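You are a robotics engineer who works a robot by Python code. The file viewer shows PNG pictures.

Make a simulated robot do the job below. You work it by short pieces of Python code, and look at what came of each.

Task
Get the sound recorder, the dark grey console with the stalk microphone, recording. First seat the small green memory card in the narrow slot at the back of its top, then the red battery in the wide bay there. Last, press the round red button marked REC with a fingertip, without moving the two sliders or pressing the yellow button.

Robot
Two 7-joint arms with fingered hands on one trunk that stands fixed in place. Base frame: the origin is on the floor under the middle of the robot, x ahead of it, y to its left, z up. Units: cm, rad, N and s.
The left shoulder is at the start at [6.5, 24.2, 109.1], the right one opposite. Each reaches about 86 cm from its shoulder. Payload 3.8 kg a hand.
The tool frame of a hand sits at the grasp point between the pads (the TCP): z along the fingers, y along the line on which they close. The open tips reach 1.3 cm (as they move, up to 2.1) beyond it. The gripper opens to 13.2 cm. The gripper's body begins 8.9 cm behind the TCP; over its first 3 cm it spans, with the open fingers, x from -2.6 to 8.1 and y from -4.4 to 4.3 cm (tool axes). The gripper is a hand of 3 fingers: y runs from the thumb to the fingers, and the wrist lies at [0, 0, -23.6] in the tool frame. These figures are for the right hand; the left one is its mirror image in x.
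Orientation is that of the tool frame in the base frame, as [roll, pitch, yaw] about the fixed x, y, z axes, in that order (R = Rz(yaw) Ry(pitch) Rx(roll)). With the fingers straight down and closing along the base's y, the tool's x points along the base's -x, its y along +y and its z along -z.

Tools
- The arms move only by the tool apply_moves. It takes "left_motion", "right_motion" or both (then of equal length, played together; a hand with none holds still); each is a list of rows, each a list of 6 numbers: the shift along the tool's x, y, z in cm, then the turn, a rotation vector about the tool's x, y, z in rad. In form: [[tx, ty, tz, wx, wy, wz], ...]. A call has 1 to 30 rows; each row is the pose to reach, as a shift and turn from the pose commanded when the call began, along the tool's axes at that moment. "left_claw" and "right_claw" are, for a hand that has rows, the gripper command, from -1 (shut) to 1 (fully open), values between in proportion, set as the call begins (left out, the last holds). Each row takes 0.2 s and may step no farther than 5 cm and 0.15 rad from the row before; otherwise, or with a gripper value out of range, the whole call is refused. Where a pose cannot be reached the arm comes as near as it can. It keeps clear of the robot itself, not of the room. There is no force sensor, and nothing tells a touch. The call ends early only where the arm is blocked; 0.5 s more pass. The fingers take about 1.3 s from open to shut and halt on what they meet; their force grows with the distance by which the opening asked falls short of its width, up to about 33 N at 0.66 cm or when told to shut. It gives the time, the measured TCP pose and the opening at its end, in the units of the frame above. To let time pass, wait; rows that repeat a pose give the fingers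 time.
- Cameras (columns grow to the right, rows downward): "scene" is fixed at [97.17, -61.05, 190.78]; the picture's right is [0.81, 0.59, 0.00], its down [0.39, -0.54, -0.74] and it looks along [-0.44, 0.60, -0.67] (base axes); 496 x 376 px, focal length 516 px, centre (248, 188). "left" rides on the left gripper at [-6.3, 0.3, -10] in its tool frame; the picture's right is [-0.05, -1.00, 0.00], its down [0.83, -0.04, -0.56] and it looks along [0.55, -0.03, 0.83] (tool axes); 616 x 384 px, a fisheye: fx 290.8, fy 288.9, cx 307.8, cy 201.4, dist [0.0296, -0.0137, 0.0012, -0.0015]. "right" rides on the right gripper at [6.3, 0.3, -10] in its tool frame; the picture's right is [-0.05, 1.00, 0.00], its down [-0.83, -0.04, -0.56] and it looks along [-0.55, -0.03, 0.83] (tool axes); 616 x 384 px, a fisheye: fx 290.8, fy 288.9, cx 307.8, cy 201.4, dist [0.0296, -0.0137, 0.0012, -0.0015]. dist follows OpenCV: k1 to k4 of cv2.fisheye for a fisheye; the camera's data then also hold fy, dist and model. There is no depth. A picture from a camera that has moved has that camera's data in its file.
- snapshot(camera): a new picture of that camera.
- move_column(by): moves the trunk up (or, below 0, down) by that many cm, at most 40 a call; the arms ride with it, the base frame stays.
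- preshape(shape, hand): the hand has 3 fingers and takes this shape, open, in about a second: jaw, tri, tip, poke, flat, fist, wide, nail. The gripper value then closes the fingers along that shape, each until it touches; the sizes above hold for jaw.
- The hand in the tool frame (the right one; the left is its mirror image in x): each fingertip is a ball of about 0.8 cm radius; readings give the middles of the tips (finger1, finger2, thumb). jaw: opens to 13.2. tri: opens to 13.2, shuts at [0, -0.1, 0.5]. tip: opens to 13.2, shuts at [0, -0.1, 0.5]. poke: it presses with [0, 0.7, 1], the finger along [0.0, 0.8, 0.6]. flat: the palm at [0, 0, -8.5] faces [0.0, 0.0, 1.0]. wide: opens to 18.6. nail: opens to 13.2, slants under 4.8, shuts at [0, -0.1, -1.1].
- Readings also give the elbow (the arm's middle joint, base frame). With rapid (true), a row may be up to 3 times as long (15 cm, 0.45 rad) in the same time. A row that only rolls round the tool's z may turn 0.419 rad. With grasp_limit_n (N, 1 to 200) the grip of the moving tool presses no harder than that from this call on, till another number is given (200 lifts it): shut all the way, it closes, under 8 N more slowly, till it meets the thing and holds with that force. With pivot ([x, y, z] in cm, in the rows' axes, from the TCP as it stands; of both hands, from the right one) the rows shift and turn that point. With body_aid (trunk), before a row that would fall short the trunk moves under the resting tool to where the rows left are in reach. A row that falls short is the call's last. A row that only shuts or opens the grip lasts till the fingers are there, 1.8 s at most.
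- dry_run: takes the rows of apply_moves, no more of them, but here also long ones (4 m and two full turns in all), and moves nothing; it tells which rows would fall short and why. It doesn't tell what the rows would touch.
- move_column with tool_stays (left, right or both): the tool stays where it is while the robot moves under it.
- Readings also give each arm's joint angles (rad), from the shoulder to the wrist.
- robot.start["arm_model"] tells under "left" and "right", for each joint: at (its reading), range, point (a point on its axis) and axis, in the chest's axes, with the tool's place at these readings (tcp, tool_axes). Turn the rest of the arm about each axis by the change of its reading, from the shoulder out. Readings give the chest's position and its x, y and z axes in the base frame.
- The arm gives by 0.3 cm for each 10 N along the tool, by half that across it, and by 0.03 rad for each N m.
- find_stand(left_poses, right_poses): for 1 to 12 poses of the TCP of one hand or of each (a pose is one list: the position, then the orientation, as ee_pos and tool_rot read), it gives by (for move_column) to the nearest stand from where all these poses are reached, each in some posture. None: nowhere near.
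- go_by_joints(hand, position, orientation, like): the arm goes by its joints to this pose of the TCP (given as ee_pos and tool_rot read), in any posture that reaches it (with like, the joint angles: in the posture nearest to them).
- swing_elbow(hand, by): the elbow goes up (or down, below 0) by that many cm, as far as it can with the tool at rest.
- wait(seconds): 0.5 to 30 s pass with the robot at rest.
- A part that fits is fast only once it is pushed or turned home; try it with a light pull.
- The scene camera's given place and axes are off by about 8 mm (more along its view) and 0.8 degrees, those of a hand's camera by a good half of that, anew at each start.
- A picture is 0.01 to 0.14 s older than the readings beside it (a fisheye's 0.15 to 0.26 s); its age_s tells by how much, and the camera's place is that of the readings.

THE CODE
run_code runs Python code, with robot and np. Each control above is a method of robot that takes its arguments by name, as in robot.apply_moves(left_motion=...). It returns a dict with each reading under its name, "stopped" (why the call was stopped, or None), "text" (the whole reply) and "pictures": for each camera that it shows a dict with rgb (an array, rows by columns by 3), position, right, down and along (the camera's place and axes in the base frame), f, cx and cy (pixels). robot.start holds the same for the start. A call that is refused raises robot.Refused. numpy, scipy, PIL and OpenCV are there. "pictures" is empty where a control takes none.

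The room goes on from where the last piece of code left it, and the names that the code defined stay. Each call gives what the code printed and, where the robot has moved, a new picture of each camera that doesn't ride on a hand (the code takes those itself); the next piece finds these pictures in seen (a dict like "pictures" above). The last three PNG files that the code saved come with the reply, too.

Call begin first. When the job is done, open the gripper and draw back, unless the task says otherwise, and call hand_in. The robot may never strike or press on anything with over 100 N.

Request:
begin()

```text
The code runs in /workdir/runs/start0.
time: 0.0
left_ee_pos: [31.3, 34.36, 123.39]
left_tool_rot: [-3.14, -0.001, -3.141]
left_width: 13.17
left_shape: jaw
left_fingertips: [[-1.23, 7.36, 0.5], [1.22, 7.39, 0.56], [-0.02, -7.49, 0.4]]
left_joint angles: [0.651, 2.351, 0.421, 1.648, -0.67, 2.011, -1.005]
left_elbow: [8.41, 46.52, 132.11]
right_ee_pos: [47.34, -24.22, 107.19]
right_tool_rot: [-3.141, -0.002, 3.14]
right_width: 13.19
right_shape: jaw
right_fingertips: [[1.21, 7.46, 0.55], [-1.25, 7.38, 0.45], [-0.01, -7.49, 0.44]]
right_joint angles: [1.888, 1.272, -0.833, 1.761, 1.847, -2.011, -0.55]
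right_elbow: [30.99, -45.49, 117.59]
trunk travel left (down, up): [-40.0, 8.2]
chest position: [3.45, -0.12, 110.04]
chest axes: [[0.9148, 0.0, -0.4039], [0.0, 1.0, 0.0], [0.4039, 0.0, 0.9148]]
at 0 s; pictures: scene
```

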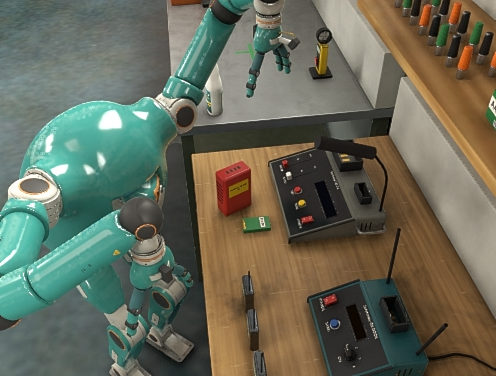

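```python
import numpy as np, cv2
from PIL import Image
print(robot.start.keys())
print(robot.start['text'])
print(robot.start['arm_model'])
for c in ['scene','left','right']:
    s=robot.snapshot(camera=c)
    p=s['pictures'][c]
    print(c,{k:v for k,v in p.items() if k!='rgb'})
    im=Image.fromarray(p['rgb'])
    if c=='scene': im=im.resize((im.width*3,im.height*3),Image.LANCZOS)
    else: im=im.resize((im.width*2,im.height*2),Image.LANCZOS)
    im.save(c+'.png')
```

```text
dict_keys(['stopped', 'text', 'time', 'left_ee_pos', 'left_tool_rot', 'left_width', 'left_shape', 'left_fingertips', 'left_joint angles', 'left_elbow', 'right_ee_pos', 'right_tool_rot', 'right_width', 'right_shape', 'right_fingertips', 'right_joint angles', 'right_elbow', 'trunk travel left (down, up)', 'chest position', 'chest axes', 'pictures', 'arm_model'])
time: 0.0
left_ee_pos: [31.3, 34.36, 123.39]
left_tool_rot: [-3.14, -0.001, -3.141]
left_width: 13.17
left_shape: jaw
left_fingertips: [[-1.23, 7.36, 0.5], [1.22, 7.39, 0.56], [-0.02, -7.49, 0.4]]
left_joint angles: [0.651, 2.351, 0.421, 1.648, -0.67, 2.011, -1.005]
left_elbow: [8.41, 46.52, 132.11]
right_ee_pos: [47.34, -24.22, 107.19]
right_tool_rot: [-3.141, -0.002, 3.14]
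right_width: 13.19
right_shape: jaw
right_fingertips: [[1.21, 7.46, 0.55], [-1.25, 7.38, 0.45], [-0.01, -7.49, 0.44]]
right_joint angles: [1.888, 1.272, -0.833, 1.761, 1.847, -2.011, -0.55]
right_elbow: [30.99, -45.49, 117.59]
trunk travel left (down, up): [-40.0, 8.2]
chest position: [3.45, -0.12, 110.04]
chest axes: [[0.9148, 0.0, -0.4039], [0.0, 1.0, 0.0], [0.4039, 0.0, 0.9148]]
{'left': {'at': [0.65066, 2.35131, 0.4208, 1.64829, -0.66933, 2.00992, -1.00514], 'range': [[-1.15192, 2.96706], [-0.40143, 2.56563], [-2.56563, 2.56563], [0.03491, 2.51327], [-2.86234, 2.86234], [-2.00713, 2.00713], [-3.00197, 3.00197]], 'point': [[2.0, 17.39, 0.0], [3.24, 24.17, 0.4], [0.53, 31.31, 6.33], [-4.29, 46.71, 22.39], [0.02, 44.17, 31.01], [10.69, 34.36, 45.14], [12.91, 34.36, 40.11]], 'axis': [[0.0, -0.9553, -0.2955], [0.7957, -0.179, 0.5786], [0.2799, -0.7385, -0.6134], [0.8153, 0.5202, -0.2543], [-0.527, 0.4848, -0.698], [0.4906, 0.8442, 0.216], [-0.404, 0.0008, 0.9147]], 'slides': [False, False, False, False, False, False, False], 'tcp': [20.23, 34.34, 23.52], 'tool_axes': [[-0.9147, 0.0001, -0.404], [0.0004, 1.0, -0.0007], [0.404, -0.0008, -0.9147]]}, 'right': {'at': [1.88914, 1.27235, -0.83182, 1.76069, 1.84673, -2.00992, -0.55013], 'range': [[-1.15192, 2.96706], [-0.40143, 2.56563], [-2.56563, 2.56563], [0.03491, 2.51327], [-2.86234, 2.86234], [-2.00713, 2.00713], [-3.00197, 3.00197]], 'point': [[2.0, -17.39, 0.0], [3.94, -23.5, 2.56], [9.11, -30.63, 6.55], [22.28, -45.37, 17.85], [26.53, -39.81, 24.95], [31.83, -24.21, 36.7], [34.05, -24.2, 31.67]], 'axis': [[0.0, -0.9553, 0.2955], [0.313, -0.2807, -0.9073], [0.535, -0.7372, 0.4126], [-0.7599, -0.2065, 0.6164], [0.2616, 0.7709, 0.5807], [0.7796, -0.5236, 0.3438], [0.4038, 0.0005, -0.9148]], 'slides': [False, False, False, False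, False, False, False], 'tcp': [41.37, -24.19, 15.08], 'tool_axes': [[-0.9148, 0.0009, -0.4038], [0.0006, 1.0, 0.0009], [0.4038, 0.0005, -0.9148]]}}
scene {'position': array([ 97.17, -61.05, 190.78]), 'right': array([0.8082, 0.5889, 0.    ]), 'down': array([ 0.394 , -0.5406, -0.7433]), 'along': array([-0.4378,  0.6007, -0.669 ]), 'f': 516.5, 'cx': 248.0, 'cy': 188.0, 'age_s': 0.105}
left {'position': array([ 37.67,  34.6 , 133.4 ]), 'right': array([ 5.080e-02, -9.988e-01,  4.000e-04]), 'down': array([-0.8309, -0.042 ,  0.5549]), 'along': array([-0.5542, -0.0285, -0.8319]), 'f': 290.8, 'cx': 307.8, 'cy': 201.4, 'fy': 288.9, 'dist': array([ 0.0296, -0.0137,  0.0012, -0.0015]), 'model': 'fisheye', 'age_s': 0.239}
right {'position': array([ 40.98, -23.87, 117.39]), 'right': array([0.0539, 0.9985, 0.0015]), 'down': array([ 0.8308, -0.0457,  0.5547]), 'along': array([ 0.5539, -0.0287, -0.8321]), 'f': 290.8, 'cx': 307.8, 'cy': 201.4, 'fy': 288.9, 'dist': array([ 0.0296, -0.0137,  0.0012, -0.0015]), 'model': 'fisheye', 'age_s': 0.208}
at 0 s; pictures: scene.png, left.png, right.png
```

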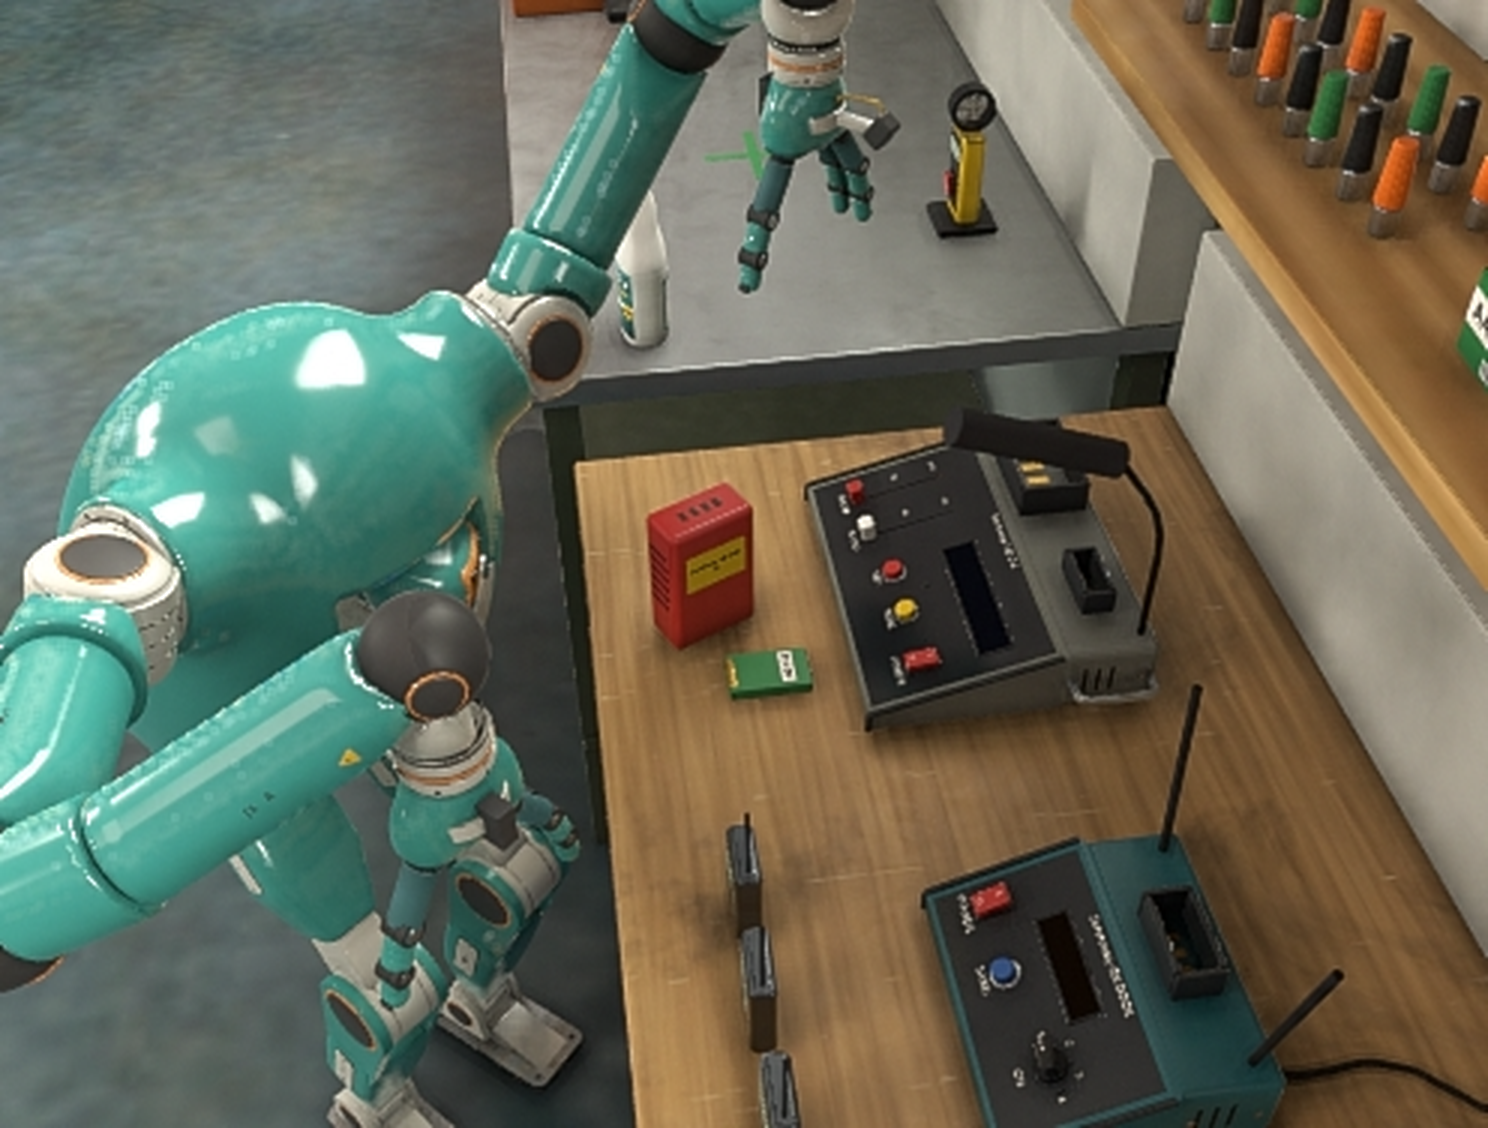

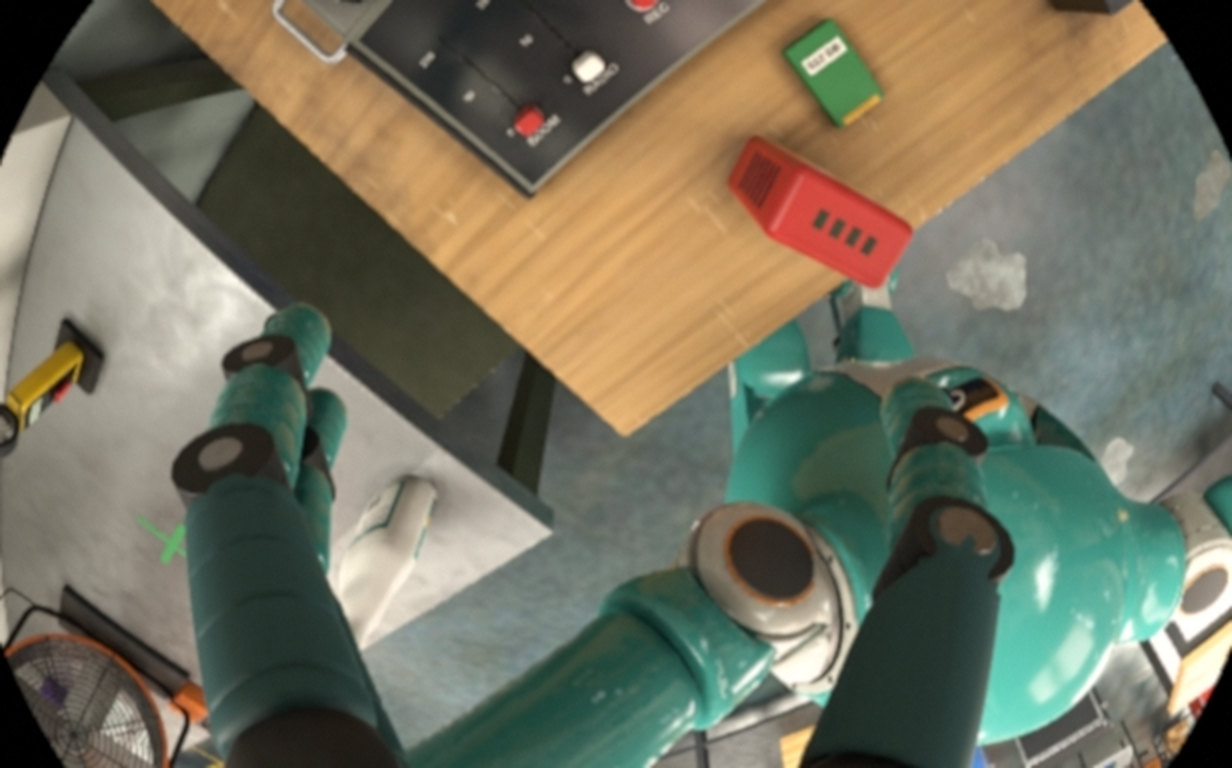

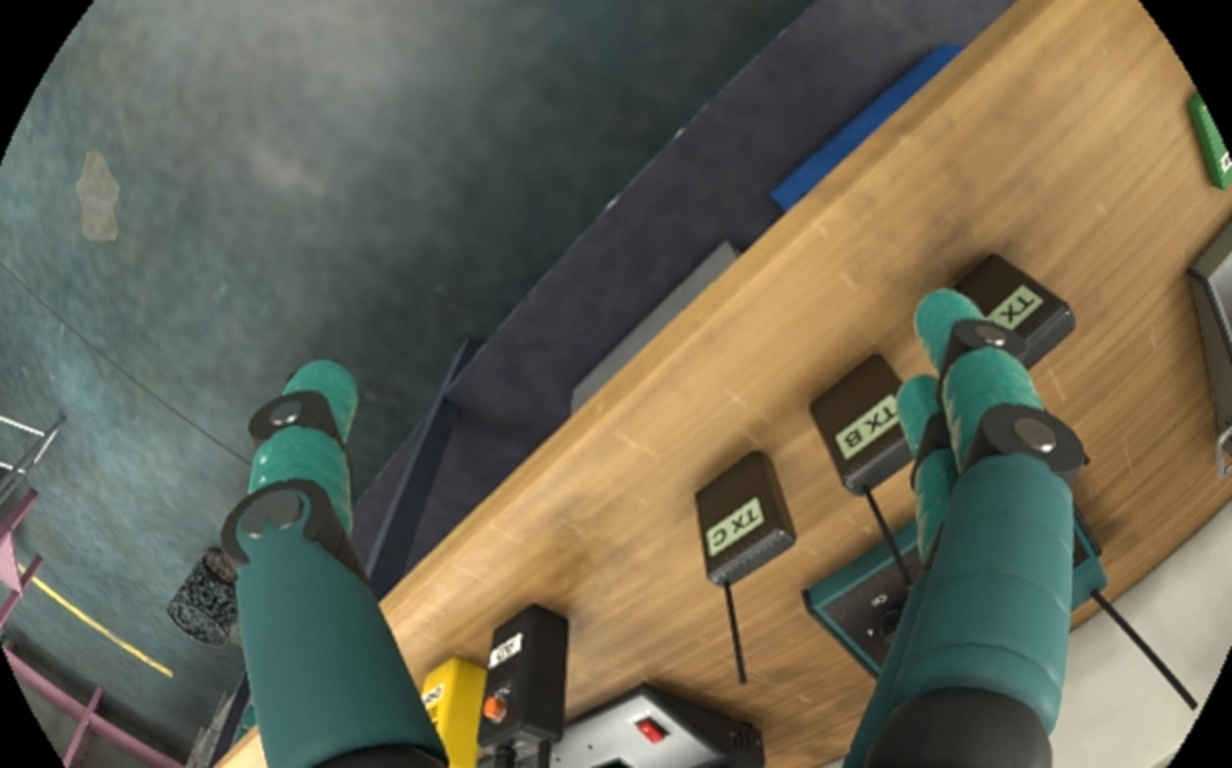

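```python
from scipy.spatial.transform import Rotation as Rot
PICS={}
def snap(c,name=None,scale=2):
    s=robot.snapshot(camera=c); p=s['pictures'][c]
    if name: 
        PICS[name]=p
        im=Image.fromarray(p['rgb']); im=im.resize((im.width*scale,im.height*scale),Image.LANCZOS); im.save(name+'.png')
    return p
def ray(p,u,v):
    if p.get('model')=='fisheye':
        K=np.array([[p['f'],0,p['cx']],[0,p['fy'],p['cy']],[0,0,1.]])
        xd=(u-p['cx'])/p['f']; yd=(v-p['cy'])/p['fy']
        td=np.hypot(xd,yd); th=td; k=p['dist']
        for _ in range(20):
            f=th*(1+k[0]*th**2+k[1]*th**4+k[2]*th**6+k[3]*th**8)-td
            df=1+3*k[0]*th**2+5*k[1]*th**4+7*k[2]*th**6+9*k[3]*th**8
            th-=f/df
        s=np.sin(th)/max(td,1e-9)
        d=np.array([xd*s,yd*s,np.cos(th)])
    else:
        d=np.array([(u-p['cx'])/p['f'],(v-p['cy'])/p['f'],1.])
    d=d[0]*np.array(p['right'])+d[1]*np.array(p['down'])+d[2]*np.array(p['along'])
    return np.array(p['position'],float),d/np.linalg.norm(d)
def proj(p,X):
    X=np.atleast_2d(np.array(X,float))-np.array(p['position'])
    x=X@np.array(p['right']);y=X@np.array(p['down']);z=X@np.array(p['along'])
    if p.get('model')=='fisheye':
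        r=np.hypot(x,y); th=np.arctan2(r,z); k=p['dist']
        td=th*(1+k[0]*th**2+k[1]*th**4+k[2]*th**6+k[3]*th**8)
        return np.stack([p['cx']+p['f']*td*x/np.maximum(r,1e-9),p['cy']+p['fy']*td*y/np.maximum(r,1e-9)],1)
    return np.stack([p['cx']+p['f']*x/z,p['cy']+p['f']*y/z],1)
def tri(*obs):
    A=np.zeros((3,3));b=np.zeros(3);rs=[]
    for p,u,v in obs:
        o,d=ray(p,u,v);M=np.eye(3)-np.outer(d,d);A+=M;b+=M@o;rs.append((o,M))
    X=np.linalg.solve(A,b)
    return X,[round(float(np.linalg.norm(M@(X-o))),2) for o,M in rs]
def onz(p,u,v,z):
    o,d=ray(p,u,v);return o+d*(z-o[2])/d[2]
def up(u,v,s): return ((u+0.5)/s-0.5,(v+0.5)/s-0.5)
np.set_printoptions(precision=2,suppress=True)
S0=snap('scene');L0=snap('left');R0=snap('right')
for n,a,b in [('table corner',(577,463),(625,436)),('rec front-left corner',(806,487),(530,190)),('red slider',(854,488),(528,120)),('white slider',(866,524),(588,66)),
   ('card c1',(727,656),(840,127)),('card c2',(731,688),(882,97)),('card c3',(806,649),(783,52)),('card c4',(812,680),(831,20)),
   ('bat top mid',(700,510),(845,232))]:
    print(n,*tri((S0,*up(*a,3)),(L0,*up(*b,2))))
```

```text
table corner [ 6.44 32.25 90.18] [0.96, 0.96]
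rec front-left corner [29.19 40.8  91.65] [1.17, 1.17]
red slider [34.66 40.8  93.96] [1.32, 1.32]
white slider [38.41 37.07 93.68] [1.38, 1.38]
card c1 [35.76 18.25 89.86] [1.33, 1.33]
card c2 [38.59 15.19 89.88] [1.23, 1.23]
card c3 [40.84 23.35 89.41] [1.47, 1.47]
card c4 [43.8  20.1  89.79] [1.38, 1.38]
bat top mid [ 30.66  21.7  102.61] [1.13, 1.13]
at 0 s; pictures: none, as the robot has not moved
```

```python
for n,a,z in [('tbl corner',(577,463),89),('tbl edge',(635,1120),89),('tbl back corner',(1168,408),89),('rec FR bottom',(868,730),89),('rec BR bottom',(1155,690),89),
  ('slot',(1088,570),99),('bay',(1050,480),99),('mic base',(1143,632),97),('REC',(893,568),94),('TX A',(745,850),97),('shelf',(1075,15),125),('shelf',(1480,570),125)]:
    print(n,onz(S0,*up(*a,3),z))
for n,a,z in [('tbl corner',(625,436),89),('tbl edge',(1165,45),89),('tbl side',(155,0),89)]:
    print(n,onz(L0,*up(*a,2),z))
ST={'r':robot.start}
def upd(r):
    ST['r']=r; return r
def pose(h):
    r=ST['r']; return np.array(r[h+'_ee_pos'],float),Rot.from_euler('xyz',r[h+'_tool_rot']).as_matrix()
def rows_to(p0,R0_,p1,R1,step=3.0,astep=0.1,nmin=1):
    dp=R0_.T@(np.array(p1)-p0); rv=Rot.from_matrix(R0_.T@R1).as_rotvec()
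    n=max(nmin,int(np.ceil(np.linalg.norm(dp)/step)),int(np.ceil(np.linalg.norm(rv)/astep)))
    return [list(map(float,np.r_[dp*i/n,rv*i/n])) for i in range(1,n+1)]
def show(r,h):
    print('t',r['time'],h,'pos',r[h+'_ee_pos'],'rot',r[h+'_tool_rot'],'w',r[h+'_width'],'stopped',r['stopped'],'J',r[h+'_joint angles'],'elbow',r[h+'_elbow'])
def go(h,p1,R1=None,step=3.0,astep=0.1,claw=None,nmin=1,quiet=False,**kw):
    p0,R0_=pose(h)
    if R1 is None: R1=R0_
    rows=rows_to(p0,R0_,p1,R1,step,astep,nmin)
    while len(rows)>30:
        a={h+'_motion':rows[:25]}
        if claw is not None:a[h+'_claw']=claw
        r=upd(robot.apply_moves(**a,**kw))
        if r['stopped']: show(r,h);print(r['text']);return r
        p0,R0_=pose(h); rows=rows_to(p0,R0_,p1,R1,step,astep)
    a={h+'_motion':rows}
    if claw is not None:a[h+'_claw']=claw
    r=upd(robot.apply_moves(**a,**kw))
    if not quiet: show(r,h)
    if r['stopped']: print(r['text'])
    return r
def dry(h,p1,R1):
    p0,R0_=pose(h)
    rows=rows_to(p0,R0_,p1,R1,5,0.15)
    if len(rows)>30: rows=rows_to(p0,R0_,p1,R1,10,0.3)
    r=robot.dry_run(**{h+'_motion':rows}); print(r['text']); return r
def Rdown(yaw):  # fingers down, tool y at base angle yaw+90deg
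    return Rot.from_euler('xyz',[np.pi,0,np.pi+yaw]).as_matrix()
print(Rdown(0))
dry('left',[45,40,128],Rdown(0))
```

```text
tbl corner [ 6.67 32.91 89.  ]
tbl edge [ 58.64 -21.3   89.  ]
tbl back corner [53.1  78.88 89.  ]
rec FR bottom [52.05 19.2  89.  ]
rec BR bottom [70.34 38.49 89.  ]
slot [61.95 38.65 99.  ]
bay [53.29 47.98 99.  ]
mic base [68.66 36.4  97.  ]
REC [45.23 33.63 94.  ]
TX A [54.65 -2.71 97.  ]
shelf [ 31.33  87.99 125.  ]
shelf [ 91.96  25.   125.  ]
tbl corner [ 4.36 32.04 89.  ]
tbl edge [ 51.71 -16.75  89.  ]
tbl side [47.32 74.1  89.  ]
[[-1.  0.  0.]
 [ 0.  1.  0.]
 [ 0.  0. -1.]]
left hand would fall short: row 3, 4 (row 3: joint 2, 6 at its end (1 is at the shoulder); short by 0.9 cm and 0.0 rad; another posture of the arm reaches the last pose; with body_aid the robot looks for a place from which the rows are in reach)
left fingertips at the last pose, as now bent (base frame): [[46.3, 47.4, 127.6], [43.9, 47.4, 127.6], [45.1, 32.5, 127.6]]
at 0 s; pictures: scene
```

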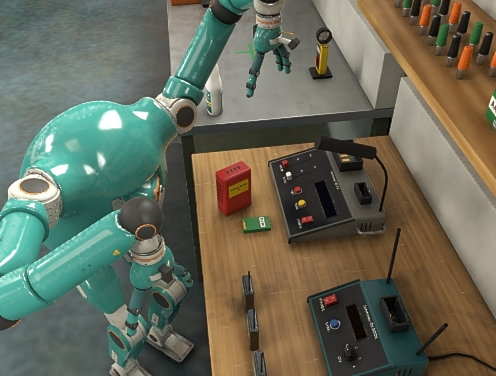

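```python
for z in [105,110,115,120,125]:
    print(z,onz(S0,*up(950,427,3),z),onz(S0,*up(1128,460,3),z),onz(S0,*up(1160,530,3),z))
def Rt(yaw,tilt,roll=0):
    # fingers lean forward (toward heading yaw) by tilt from straight down; roll about tool z
    return Rot.from_euler('z',yaw).as_matrix()@Rot.from_euler('y',-tilt).as_matrix()@np.diag([-1.,1,-1])@Rot.from_euler('z',roll).as_matrix()
d=np.radians
print(Rt(d(30),d(40)))
dry('left',[36,33,128],Rt(d(20),d(45)))
```

```text
105 [ 45.09  42.37 105.  ] [ 60.46  47.51 105.  ] [ 66.89  40.31 105.  ]
110 [ 48.13  36.34 110.  ] [ 62.6   41.18 110.  ] [ 68.65  34.4  110.  ]
115 [ 51.16  30.31 115.  ] [ 64.74  34.85 115.  ] [ 70.42  28.49 115.  ]
120 [ 54.2   24.28 120.  ] [ 66.88  28.52 120.  ] [ 72.18  22.58 120.  ]
125 [ 57.23  18.26 125.  ] [ 69.02  22.2  125.  ] [ 73.95  16.67 125.  ]
[[-0.66 -0.5   0.56]
 [-0.38  0.87  0.32]
 [-0.64  0.   -0.77]]
every row is in reach
left fingertips at the last pose, as now bent (base frame): [[34.7, 40.3, 128.5], [33.1, 39.8, 126.8], [38.9, 26.0, 127.7]]
at 0 s; pictures: scene
```

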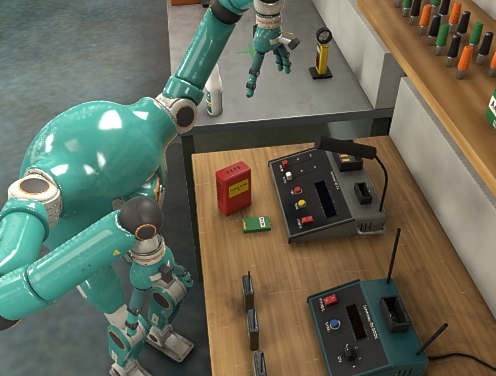

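```python
go('left',[38,33,127],Rt(d(25),d(45)))
L1=snap('left','L1')
```

```text
t 2.3 left pos [38.02, 33.01, 127.06] rot [-3.14, 0.789, -2.709] w 13.17 stopped None J [0.904, 2.374, 0.412, 2.03, -1.185, 1.616, -0.38] elbow [4.73, 46.85, 132.12]
at 2 s; pictures: scene, L1.png
```

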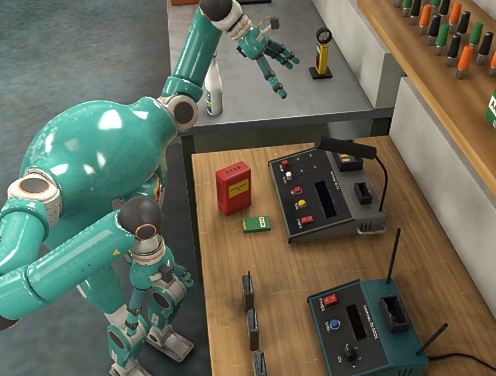

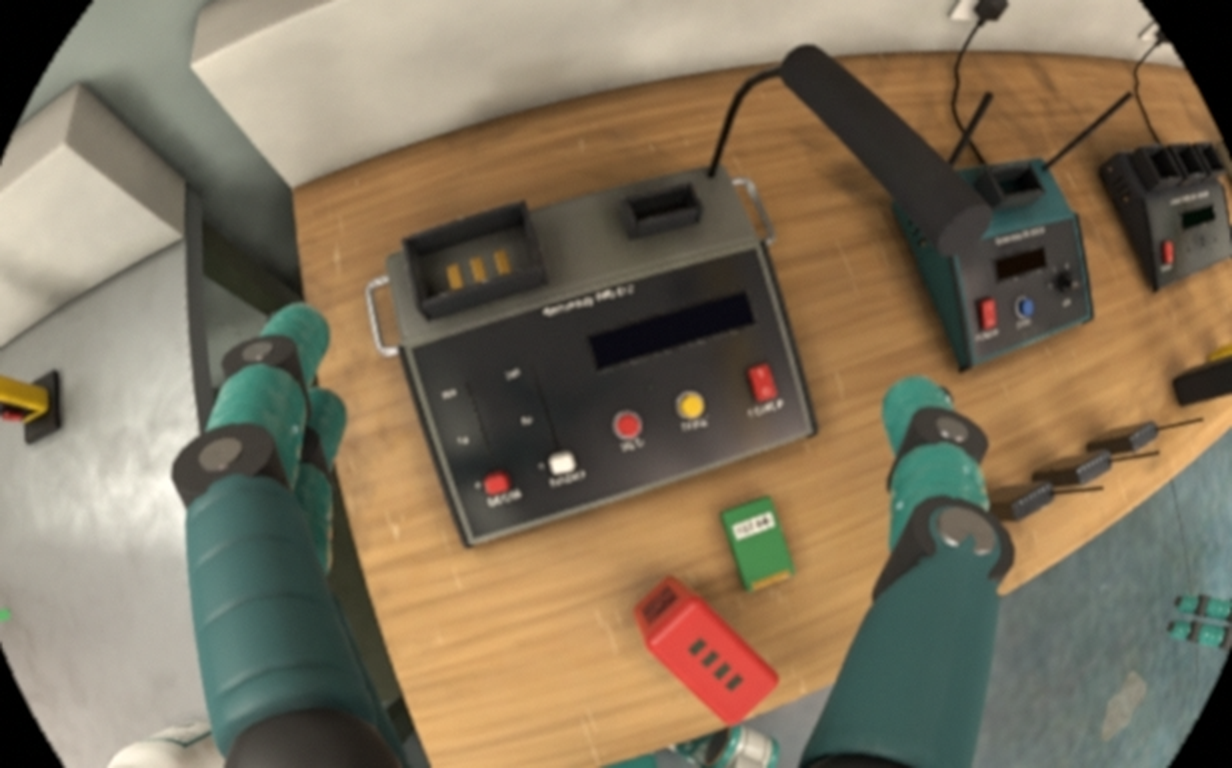

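```python
for n,a,b in [('mic tip',(950,427),(962,230)),('mic rear',(1128,460),(800,62)),('mic base',(1143,632),(712,175)),('REC',(893,568),(627,425)),('yellow',(905,607),(691,405)),('slot',(1088,570),(663,203)),
   ('red slider',(854,488),(497,483))]:
    print(n,*tri((S0,*up(*a,3)),(L1,*up(*b,2))))
for n,a,b in [('red slider',(528,120),(497,483)),('white',(588,66),(562,463)),('c1',(840,127),(748,590)),('c2',(882,97),(795,574)),('c3',(783,52),(722,514)),('c4',(831,20),(769,497)),('bat',(845,232),(716,665))]:
    print(n,*tri((L0,*up(*a,2)),(L1,*up(*b,2))))
```

```text
mic tip [ 53.61  23.83 119.67] [0.81, 0.81]
mic rear [ 64.36  33.85 114.67] [1.03, 1.03]
mic base [67.6  37.16 95.09] [1.07, 1.07]
REC [44.06 33.71 93.16] [1.0, 1.0]
yellow [47.84 29.82 93.21] [0.95, 0.95]
slot [61.   39.24 97.51] [0.89, 0.89]
red slider [35.24 40.48 94.25] [0.99, 0.99]
red slider [ 34.52  38.71 102.45] [0.27, 0.27]
white [ 37.49  35.74 101.97] [0.31, 0.31]
c1 [35.33 19.76 96.18] [0.45, 0.45]
c2 [37.92 16.47 94.79] [0.53, 0.53]
c3 [39.65 23.95 95.39] [0.47, 0.47]
c4 [42.28 21.3  96.05] [0.46, 0.46]
bat [ 30.62  22.24 105.69] [0.37, 0.37]
at 2 s; pictures: none, as the robot has not moved
```

```python
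POSES={}
def view(name,h='left'):
    robot.wait(seconds=0.5)
    s=upd(robot.snapshot(camera=h)) if False else robot.snapshot(camera=h)
    p=s['pictures'][h]; PICS[name]=p
    POSES[name]=(np.array(s[h+'_ee_pos']) if h+'_ee_pos' in s else pose(h)[0],)
    im=Image.fromarray(p['rgb']); im.resize((im.width*2,im.height*2),Image.LANCZOS).save(name+'.png')
    return p
PICS['L0']=L0
dry('left',[33,42,113],Rt(d(25),d(50)))
go('left',[33,42,113],Rt(d(25),d(50)))
view('L2')
print(robot.snapshot(camera='left').keys())
```

```text
left hand would fall short: row 4 (row 4: joint 4 at its end (1 is at the shoulder); short by 0.9 cm and 0.0 rad; the last pose is in reach with the trunk moved by -5.0 cm; with body_aid the robot looks for a place from which the rows are in reach)
left fingertips at the last pose, as now bent (base frame): [[30.9, 49.1, 113.6], [29.5, 48.5, 111.8], [36.5, 35.3, 112.7]]
t 5.4 left pos [33.25, 41.63, 113.46] rot [3.142, 0.859, -2.703] w 13.17 stopped None J [-0.178, 1.59, 1.587, 2.506, -1.588, 1.902, -0.36] elbow [5.57, 56.27, 113.13]
dict_keys(['stopped', 'text', 'taken', 'pictures'])
at 6 s; pictures: scene, L2.png
```

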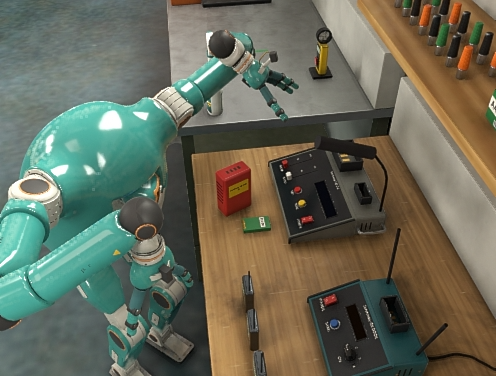

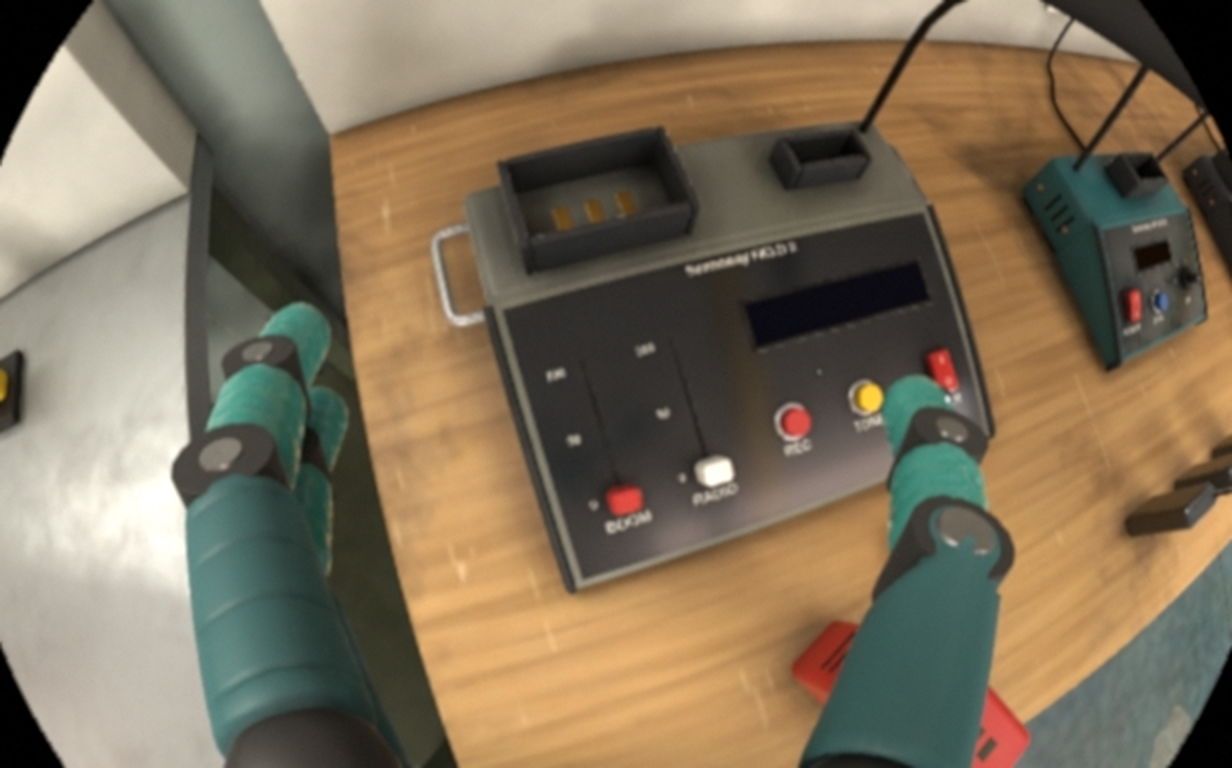

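```python
AM=robot.start['arm_model']
def chest():
    r=ST['r']; return np.array(r['chest position']),np.array(r['chest axes']).T
def fk(h,q,ch=None,allp=False):
    m=AM[h]; c,C=ch if ch is not None else chest()
    Rr=np.eye(3);t=np.zeros(3);pts=[]
    for i in range(7):
        p=np.array(m['point'][i]);a=np.array(m['axis'][i]);a=a/np.linalg.norm(a)
        pts.append(c+C@(Rr@p+t))
        Ri=Rot.from_rotvec(a*(q[i]-m['at'][i])).as_matrix()
        t=Rr@(p-Ri@p)+t; Rr=Rr@Ri
    P=c+C@(Rr@np.array(m['tcp'])+t); Rm=C@Rr@np.array(m['tool_axes']).T
    return (P,Rm,np.array(pts)) if allp else (P,Rm)
r=ST['r']; print(r['chest position'],r['chest axes'],r['trunk travel left (down, up)'])
P,Rm,pts=fk('left',r['left_joint angles'],allp=True); print(P,Rot.from_matrix(Rm).as_euler('xyz'),pts)
dry('left',[46,49,111],Rt(d(30),d(45)))
```

```text
[3.51, 0.06, 109.87] [[0.9135, 0.0, -0.4068], [0.0, 1.0, 0.0001], [0.4068, -0.0001, 0.9135]] [-40.0, 8.2]
[ 33.36  41.65 113.56] [-3.14  0.86 -2.7 ] [[  5.34  17.45 109.06]
 [  5.02  24.34 109.23]
 [  4.68  34.   109.63]
 [  5.49  56.49 113.05]
 [ 10.05  50.47 119.55]
 [ 17.15  34.02 128.97]
 [ 20.92  35.8  125.39]]
every row is in reach
left fingertips at the last pose, as now bent (base frame): [[43.3, 56.0, 111.8], [41.9, 55.2, 110.1], [50.0, 42.7, 111.0]]
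at 6 s; pictures: scene
```

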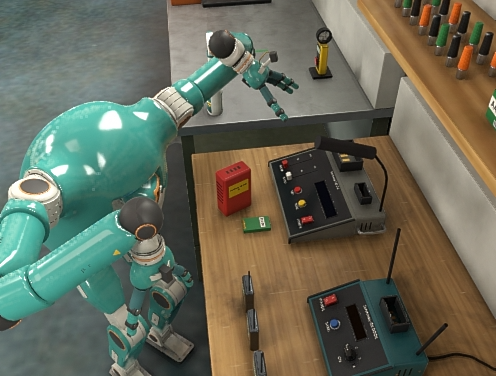

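```python
go('left',[48,48,109],Rt(d(30),d(45)))
view('L3')
go('left',[44,58,110],Rt(d(5),d(50)))
view('L4')
```

```text
t 7.6 left pos [47.97, 47.92, 109.4] rot [-3.141, 0.789, -2.616] w 13.17 stopped None J [-0.312, 1.787, 1.157, 2.08, -1.894, 1.496, -0.44] elbow [9.51, 55.11, 117.68]
t 9.7 left pos [43.94, 57.99, 109.79] rot [3.136, 0.874, -3.058] w 13.17 stopped None J [-0.276, 1.389, 1.276, 1.874, -1.648, 1.309, -1.398] elbow [1.08, 56.43, 108.05]
at 10 s; pictures: scene, L3.png, L4.png
```

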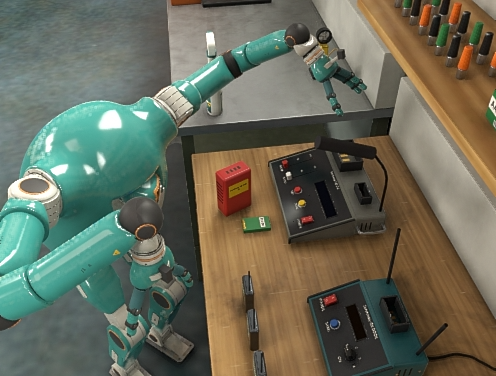

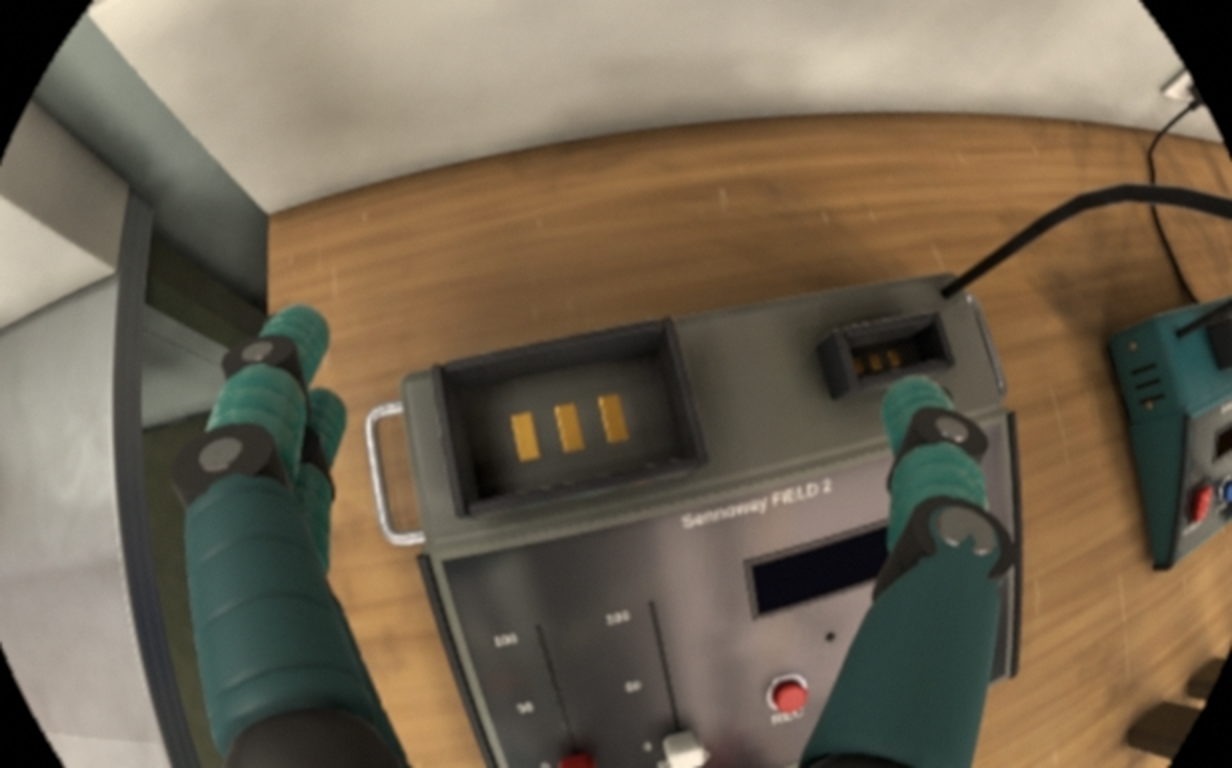

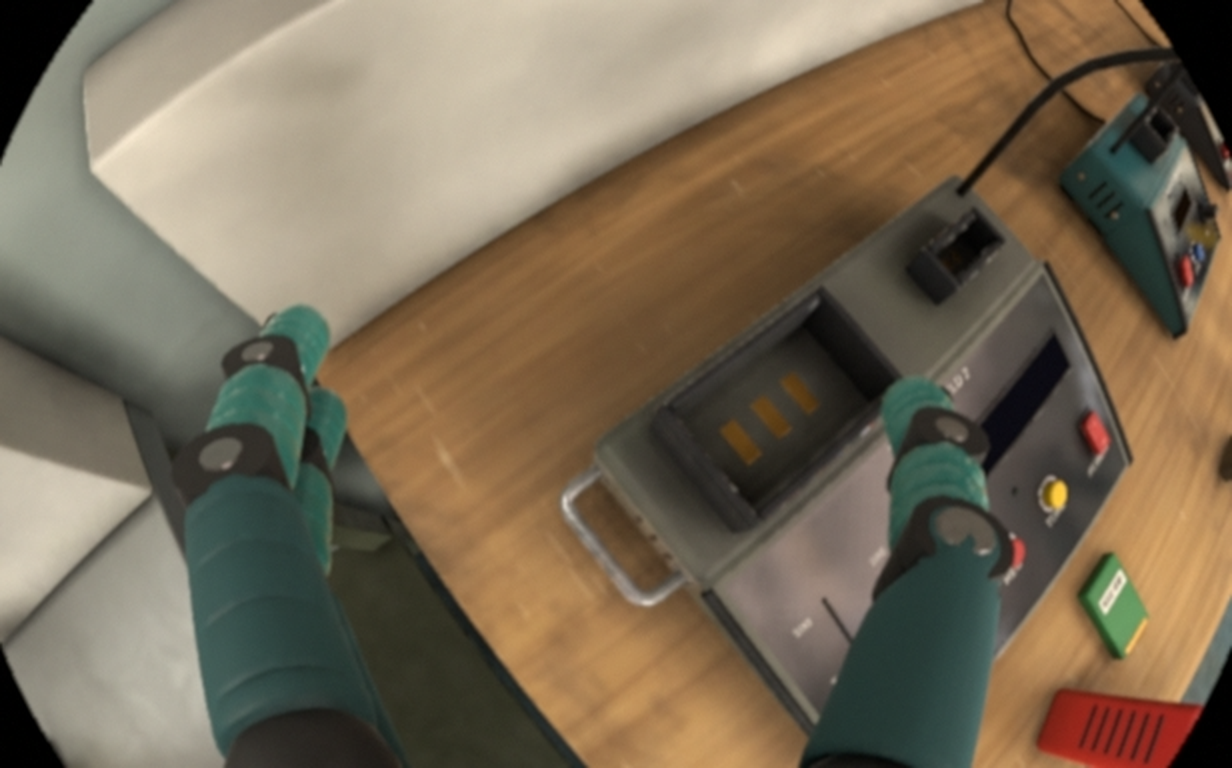

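```python
go('left',[40,42,114],Rt(d(15),d(40)))
dry('left',[40,24,112],Rt(d(10),d(25)))
```

```text
t 11.8 left pos [40.01, 42.2, 114.22] rot [3.138, 0.698, -2.882] w 13.17 stopped None J [-0.25, 1.703, 1.449, 2.187, -1.555, 1.71, -0.653] elbow [7.3, 55.44, 116.22]
every row is in reach
left fingertips at the last pose, as now bent (base frame): [[40.1, 31.5, 112.1], [37.9, 31.1, 111.1], [41.5, 16.6, 111.7]]
at 12 s; pictures: scene
```

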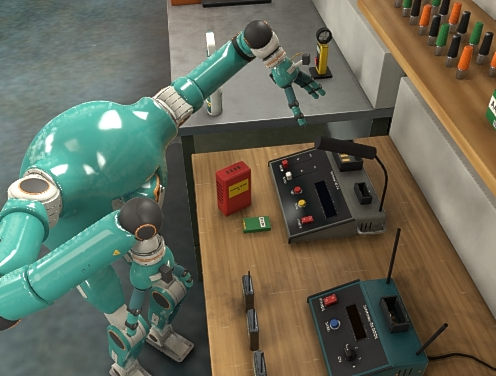

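```python
go('left',[40,24,111],Rt(d(10),d(25)))
view('L5')
dry('left',[38,12,109],Rt(d(10),d(30)))
```

```text
t 13.7 left pos [40.01, 24.1, 111.01] rot [-3.138, 0.431, -2.967] w 13.17 stopped None J [-0.38, 2.21, 1.487, 2.168, -1.264, 1.599, -0.237] elbow [17.52, 48.69, 126.69]
every row is in reach
left fingertips at the last pose, as now bent (base frame): [[38.1, 19.3, 109.2], [36.0, 19.0, 108.0], [39.6, 4.5, 108.7]]
at 14 s; pictures: scene, L5.png
```

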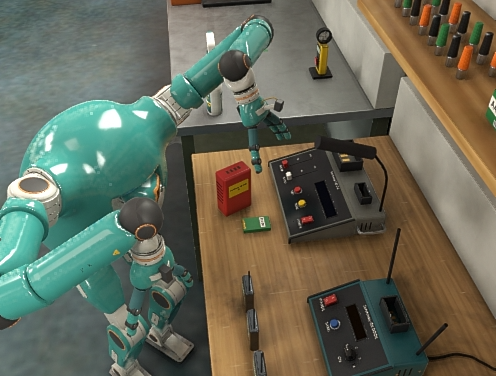

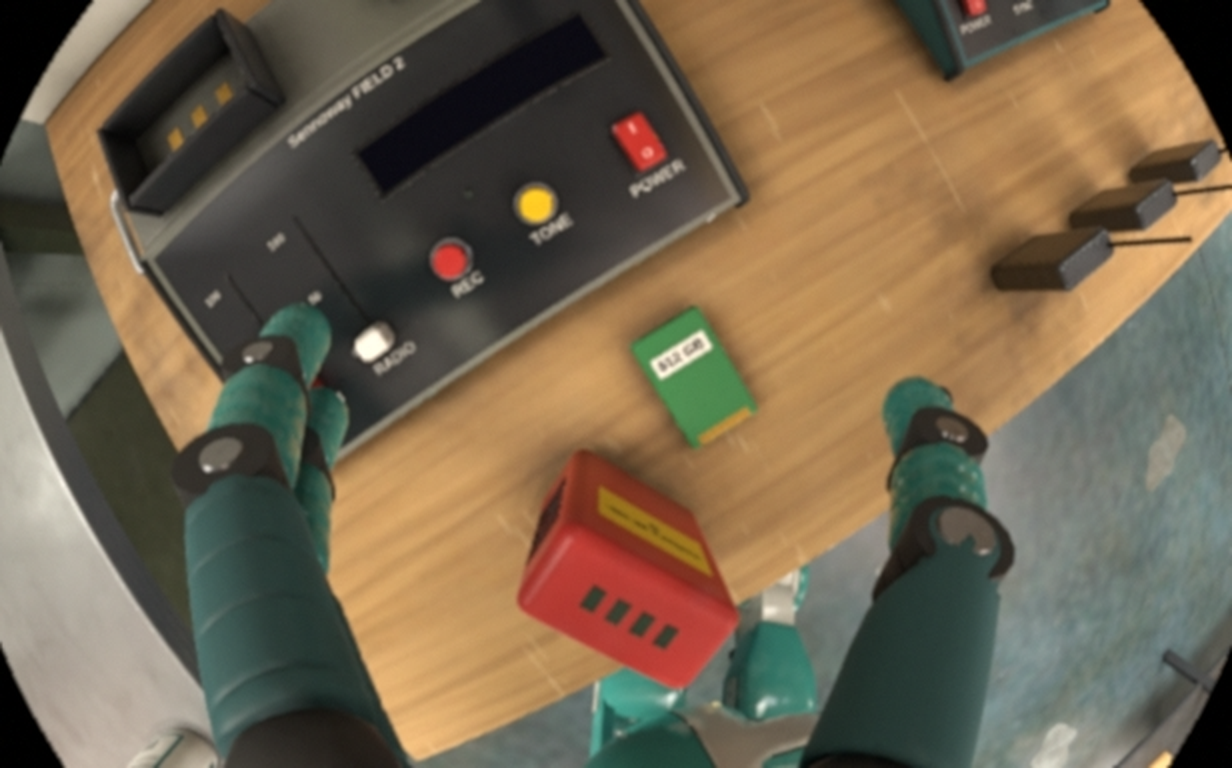

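```python
go('left',[40,10,109],Rt(d(10),d(30)))
view('L6')
dry('left',[39,13,109],Rt(d(50),d(30)))
```

```text
t 15.5 left pos [40.04, 12.63, 109.37] rot [-3.141, 0.506, -2.964] w 13.17 stopped None J [-0.379, 2.562, 1.525, 2.161, -1.306, 1.517, 0.105] elbow [23.39, 39.76, 130.79]
left hand would fall short: row 1, 2, 3, 4, 5 (row 1: joint 2 at its end (1 is at the shoulder); short by 0.2 cm and 0.122 rad; another posture of the arm reaches the last pose; with body_aid the robot looks for a place from which the rows are in reach)
left fingertips at the last pose, as now bent (base frame): [[34.2, 18.7, 109.2], [32.9, 17.1, 108.0], [44.9, 8.3, 108.8]]
at 16 s; pictures: scene, L6.png
```

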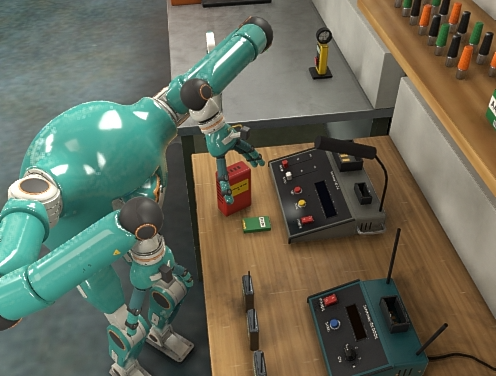

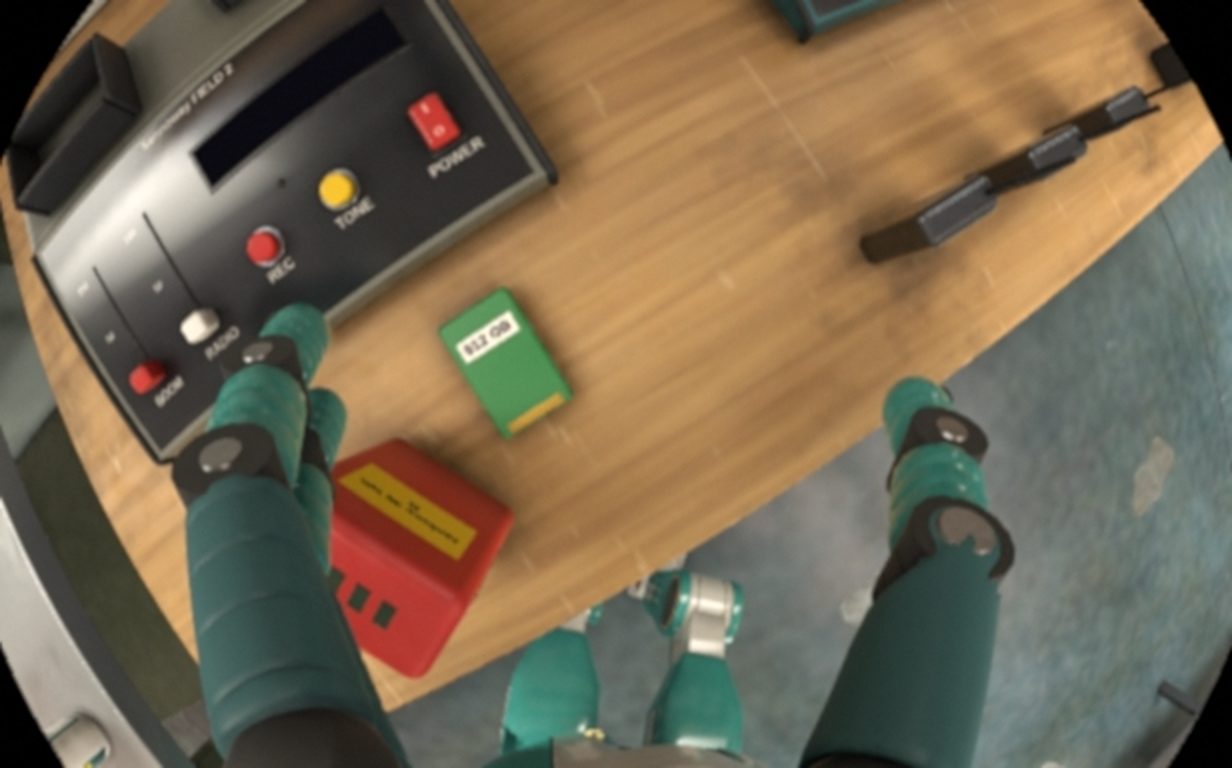

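```python
from scipy.optimize import least_squares
OBS={
'REC':{'L1':(627,425),'L2':(795,422),'L3':(789,696),'L5':(450,261),'L6':(263,247)},
'yellow':{'L1':(691,405),'L2':(868,397),'L4':(1054,494),'L5':(537,204),'L6':(336,189)},
'led':{'L2':(820,372),'L3':(830,636),'L4':(1014,491),'L5':(468,194),'L6':(281,182)},
'cm':{'L1':(478,269),'L2':(595,210),'L3':(569,427),'L4':(771,417)},
'cl':{'L1':(455,275),'L2':(563,217),'L3':(526,436),'L4':(741,442)},
'cr':{'L1':(502,262),'L2':(626,203),'L3':(614,419),'L4':(799,394)},
'label':{'L0':(825,57),'L1':(753,525),'L4':(1113,592),'L5':(681,354),'L6':(488,336)},
'tcornerF':{'L0':(625,436),'L5':(414,762)},
'tcornerB':{'L1':(293,188),'L2':(331,135),'L3':(270,214),'L4':(334,347)},
'dispBL':{'L1':(597,370),'L2':(757,347),'L3':(759,614),'L5':(385,194),'L6':(212,187)},
'dispTL':{'L1':(589,337),'L2':(746,305),'L3':(750,564),'L5':(358,153),'L6':(193,153)},
'dispBR':{'L1':(754,323),'L2':(929,296),'L4':(1070,364),'L5':(607,56),'L6':(406,42)},
'dispTR':{'L1':(746,292),'L2':(918,262),'L4':(1056,334),'L5':(578,15),'L6':(382,9)},
'trackR':{'L2':(672,340),'L3':(652,601),'L5':(295,216),'L6':(145,213)},
'trackL':{'L2':(583,362),'L3':(540,626),'L4':(826,599),'L5':(231,275),'L6':(95,267)},
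'micbase':{'L1':(712,175),'L2':(864,129),'L3':(947,293),'L4':(963,191)},
'bat2':{'L0':(837,228),'L1':(709,659),'L5':(619,611)},
'bat3':{'L0':(853,237),'L1':(722,671),'L5':(643,624),'L6':(360,598)},
'bat4':{'L0':(870,245),'L1':(734,683),'L5':(666,636),'L6':(385,614)},
'white':{'L0':(588,66),'L1':(562,463),'L2':(715,470),'L5':(371,343),'L6':(197,327)},
}
def corr(p,c):
    B=np.stack([p['right'],p['down'],p['along']],1)
    U,_,Vt=np.linalg.svd(B);B=U@Vt
    B2=B@Rot.from_rotvec(c[3:6]).as_matrix()
    q=dict(p);q['position']=np.array(p['position'])+B@c[:3];q['right'],q['down'],q['along']=B2.T
    return q
def BA(OBS,verbose=True):
    names=list(OBS)
    X0=np.array([tri(*[(PICS[v],*up(*uv,2)) for v,uv in OBS[n].items()])[0] for n in names])
    def res(x):
        c=x[:6];X=x[6:].reshape(-1,3);cp={};out=[]
        for n,Xi in zip(names,X):
            for v,uv in OBS[n].items():
                if v not in cp: cp[v]=corr(PICS[v],c)
                out+=list(proj(cp[v],Xi)[0]-up(*uv,2))
        return np.r_[np.array(out)/0.6,c[:3]/0.4,c[3:]/0.008]
    s=least_squares(res,np.r_[np.zeros(6),X0.ravel()],loss='soft_l1')
    c=s.x[:6];X=s.x[6:].reshape(-1,3)
    cov=np.linalg.inv(s.jac.T@s.jac)
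    print('corr',np.round(c[:3],2),np.round(np.degrees(c[3:]),2),'sd',np.round(np.sqrt(np.diag(cov))[:3],2),np.degrees(np.sqrt(np.diag(cov))[3:6]),'rms px',np.sqrt(np.mean(s.fun[:-6]**2))*.6)
    if verbose:
        for n,Xi in zip(names,X): print(n,Xi,[round(float(np.linalg.norm(proj(corr(PICS[v],c),Xi)[0]-up(*uv,2))),1) for v,uv in OBS[n].items()])
    return c,dict(zip(names,X))
CL,PT=BA(OBS)
```

```text
corr [ 0.67 -1.12 -1.02] [-1.38 -0.65 -0.43] sd [0.1  0.1  0.09] [0.15 0.1  0.06] rms px 1.128239831722601
REC [43.09 32.85 92.89] [1.5, 1.3, 1.1, 0.8, 0.6]
yellow [47.05 29.   92.63] [1.6, 0.7, 0.1, 0.2, 0.3]
led [46.91 32.69 92.82] [0.9, 1.2, 0.5, 0.8, 0.6]
cm [48.81 49.93 95.26] [0.7, 0.4, 0.1, 0.2]
cl [47.34 51.38 95.35] [1.3, 0.4, 0.1, 0.4]
cr [50.29 48.43 95.12] [0.8, 0.7, 0.5, 0.2]
label [40.66 19.21 89.66] [3.5, 1.8, 0.7, 0.5, 0.7]
tcornerF [ 4.31 31.85 89.63] [0.9, 0.8]
tcornerB [50.16 77.02 89.28] [0.6, 3.5, 0.3, 9.9]
dispBL [46.04 37.1  93.7 ] [0.6, 1.3, 0.7, 0.4, 0.4]
dispTL [47.95 38.97 94.24] [1.2, 1.0, 0.3, 1.0, 0.4]
dispBR [56.04 27.25 93.24] [1.1, 0.7, 0.5, 0.9, 0.4]
dispTR [57.71 29.13 94.04] [2.4, 0.5, 0.5, 0.8, 0.5]
trackR [43.94 42.1  94.04] [3.0, 0.4, 2.0, 0.6]
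trackL [40.01 45.91 94.19] [1.6, 0.8, 0.7, 1.8, 0.9]
micbase [66.65 36.37 94.89] [1.4, 1.7, 0.3, 0.2]
bat2 [ 30.38  20.93 102.11] [2.3, 1.8, 0.2]
bat3 [ 30.01  19.8  102.22] [2.7, 2.1, 0.1, 0.0]
bat4 [ 29.62  18.68 102.23] [1.9, 2.1, 0.2, 0.1]
white [37.88 36.25 93.42] [1.0, 1.5, 0.4, 1.3, 0.6]
at 16 s; pictures: none, as the robot has not moved
```

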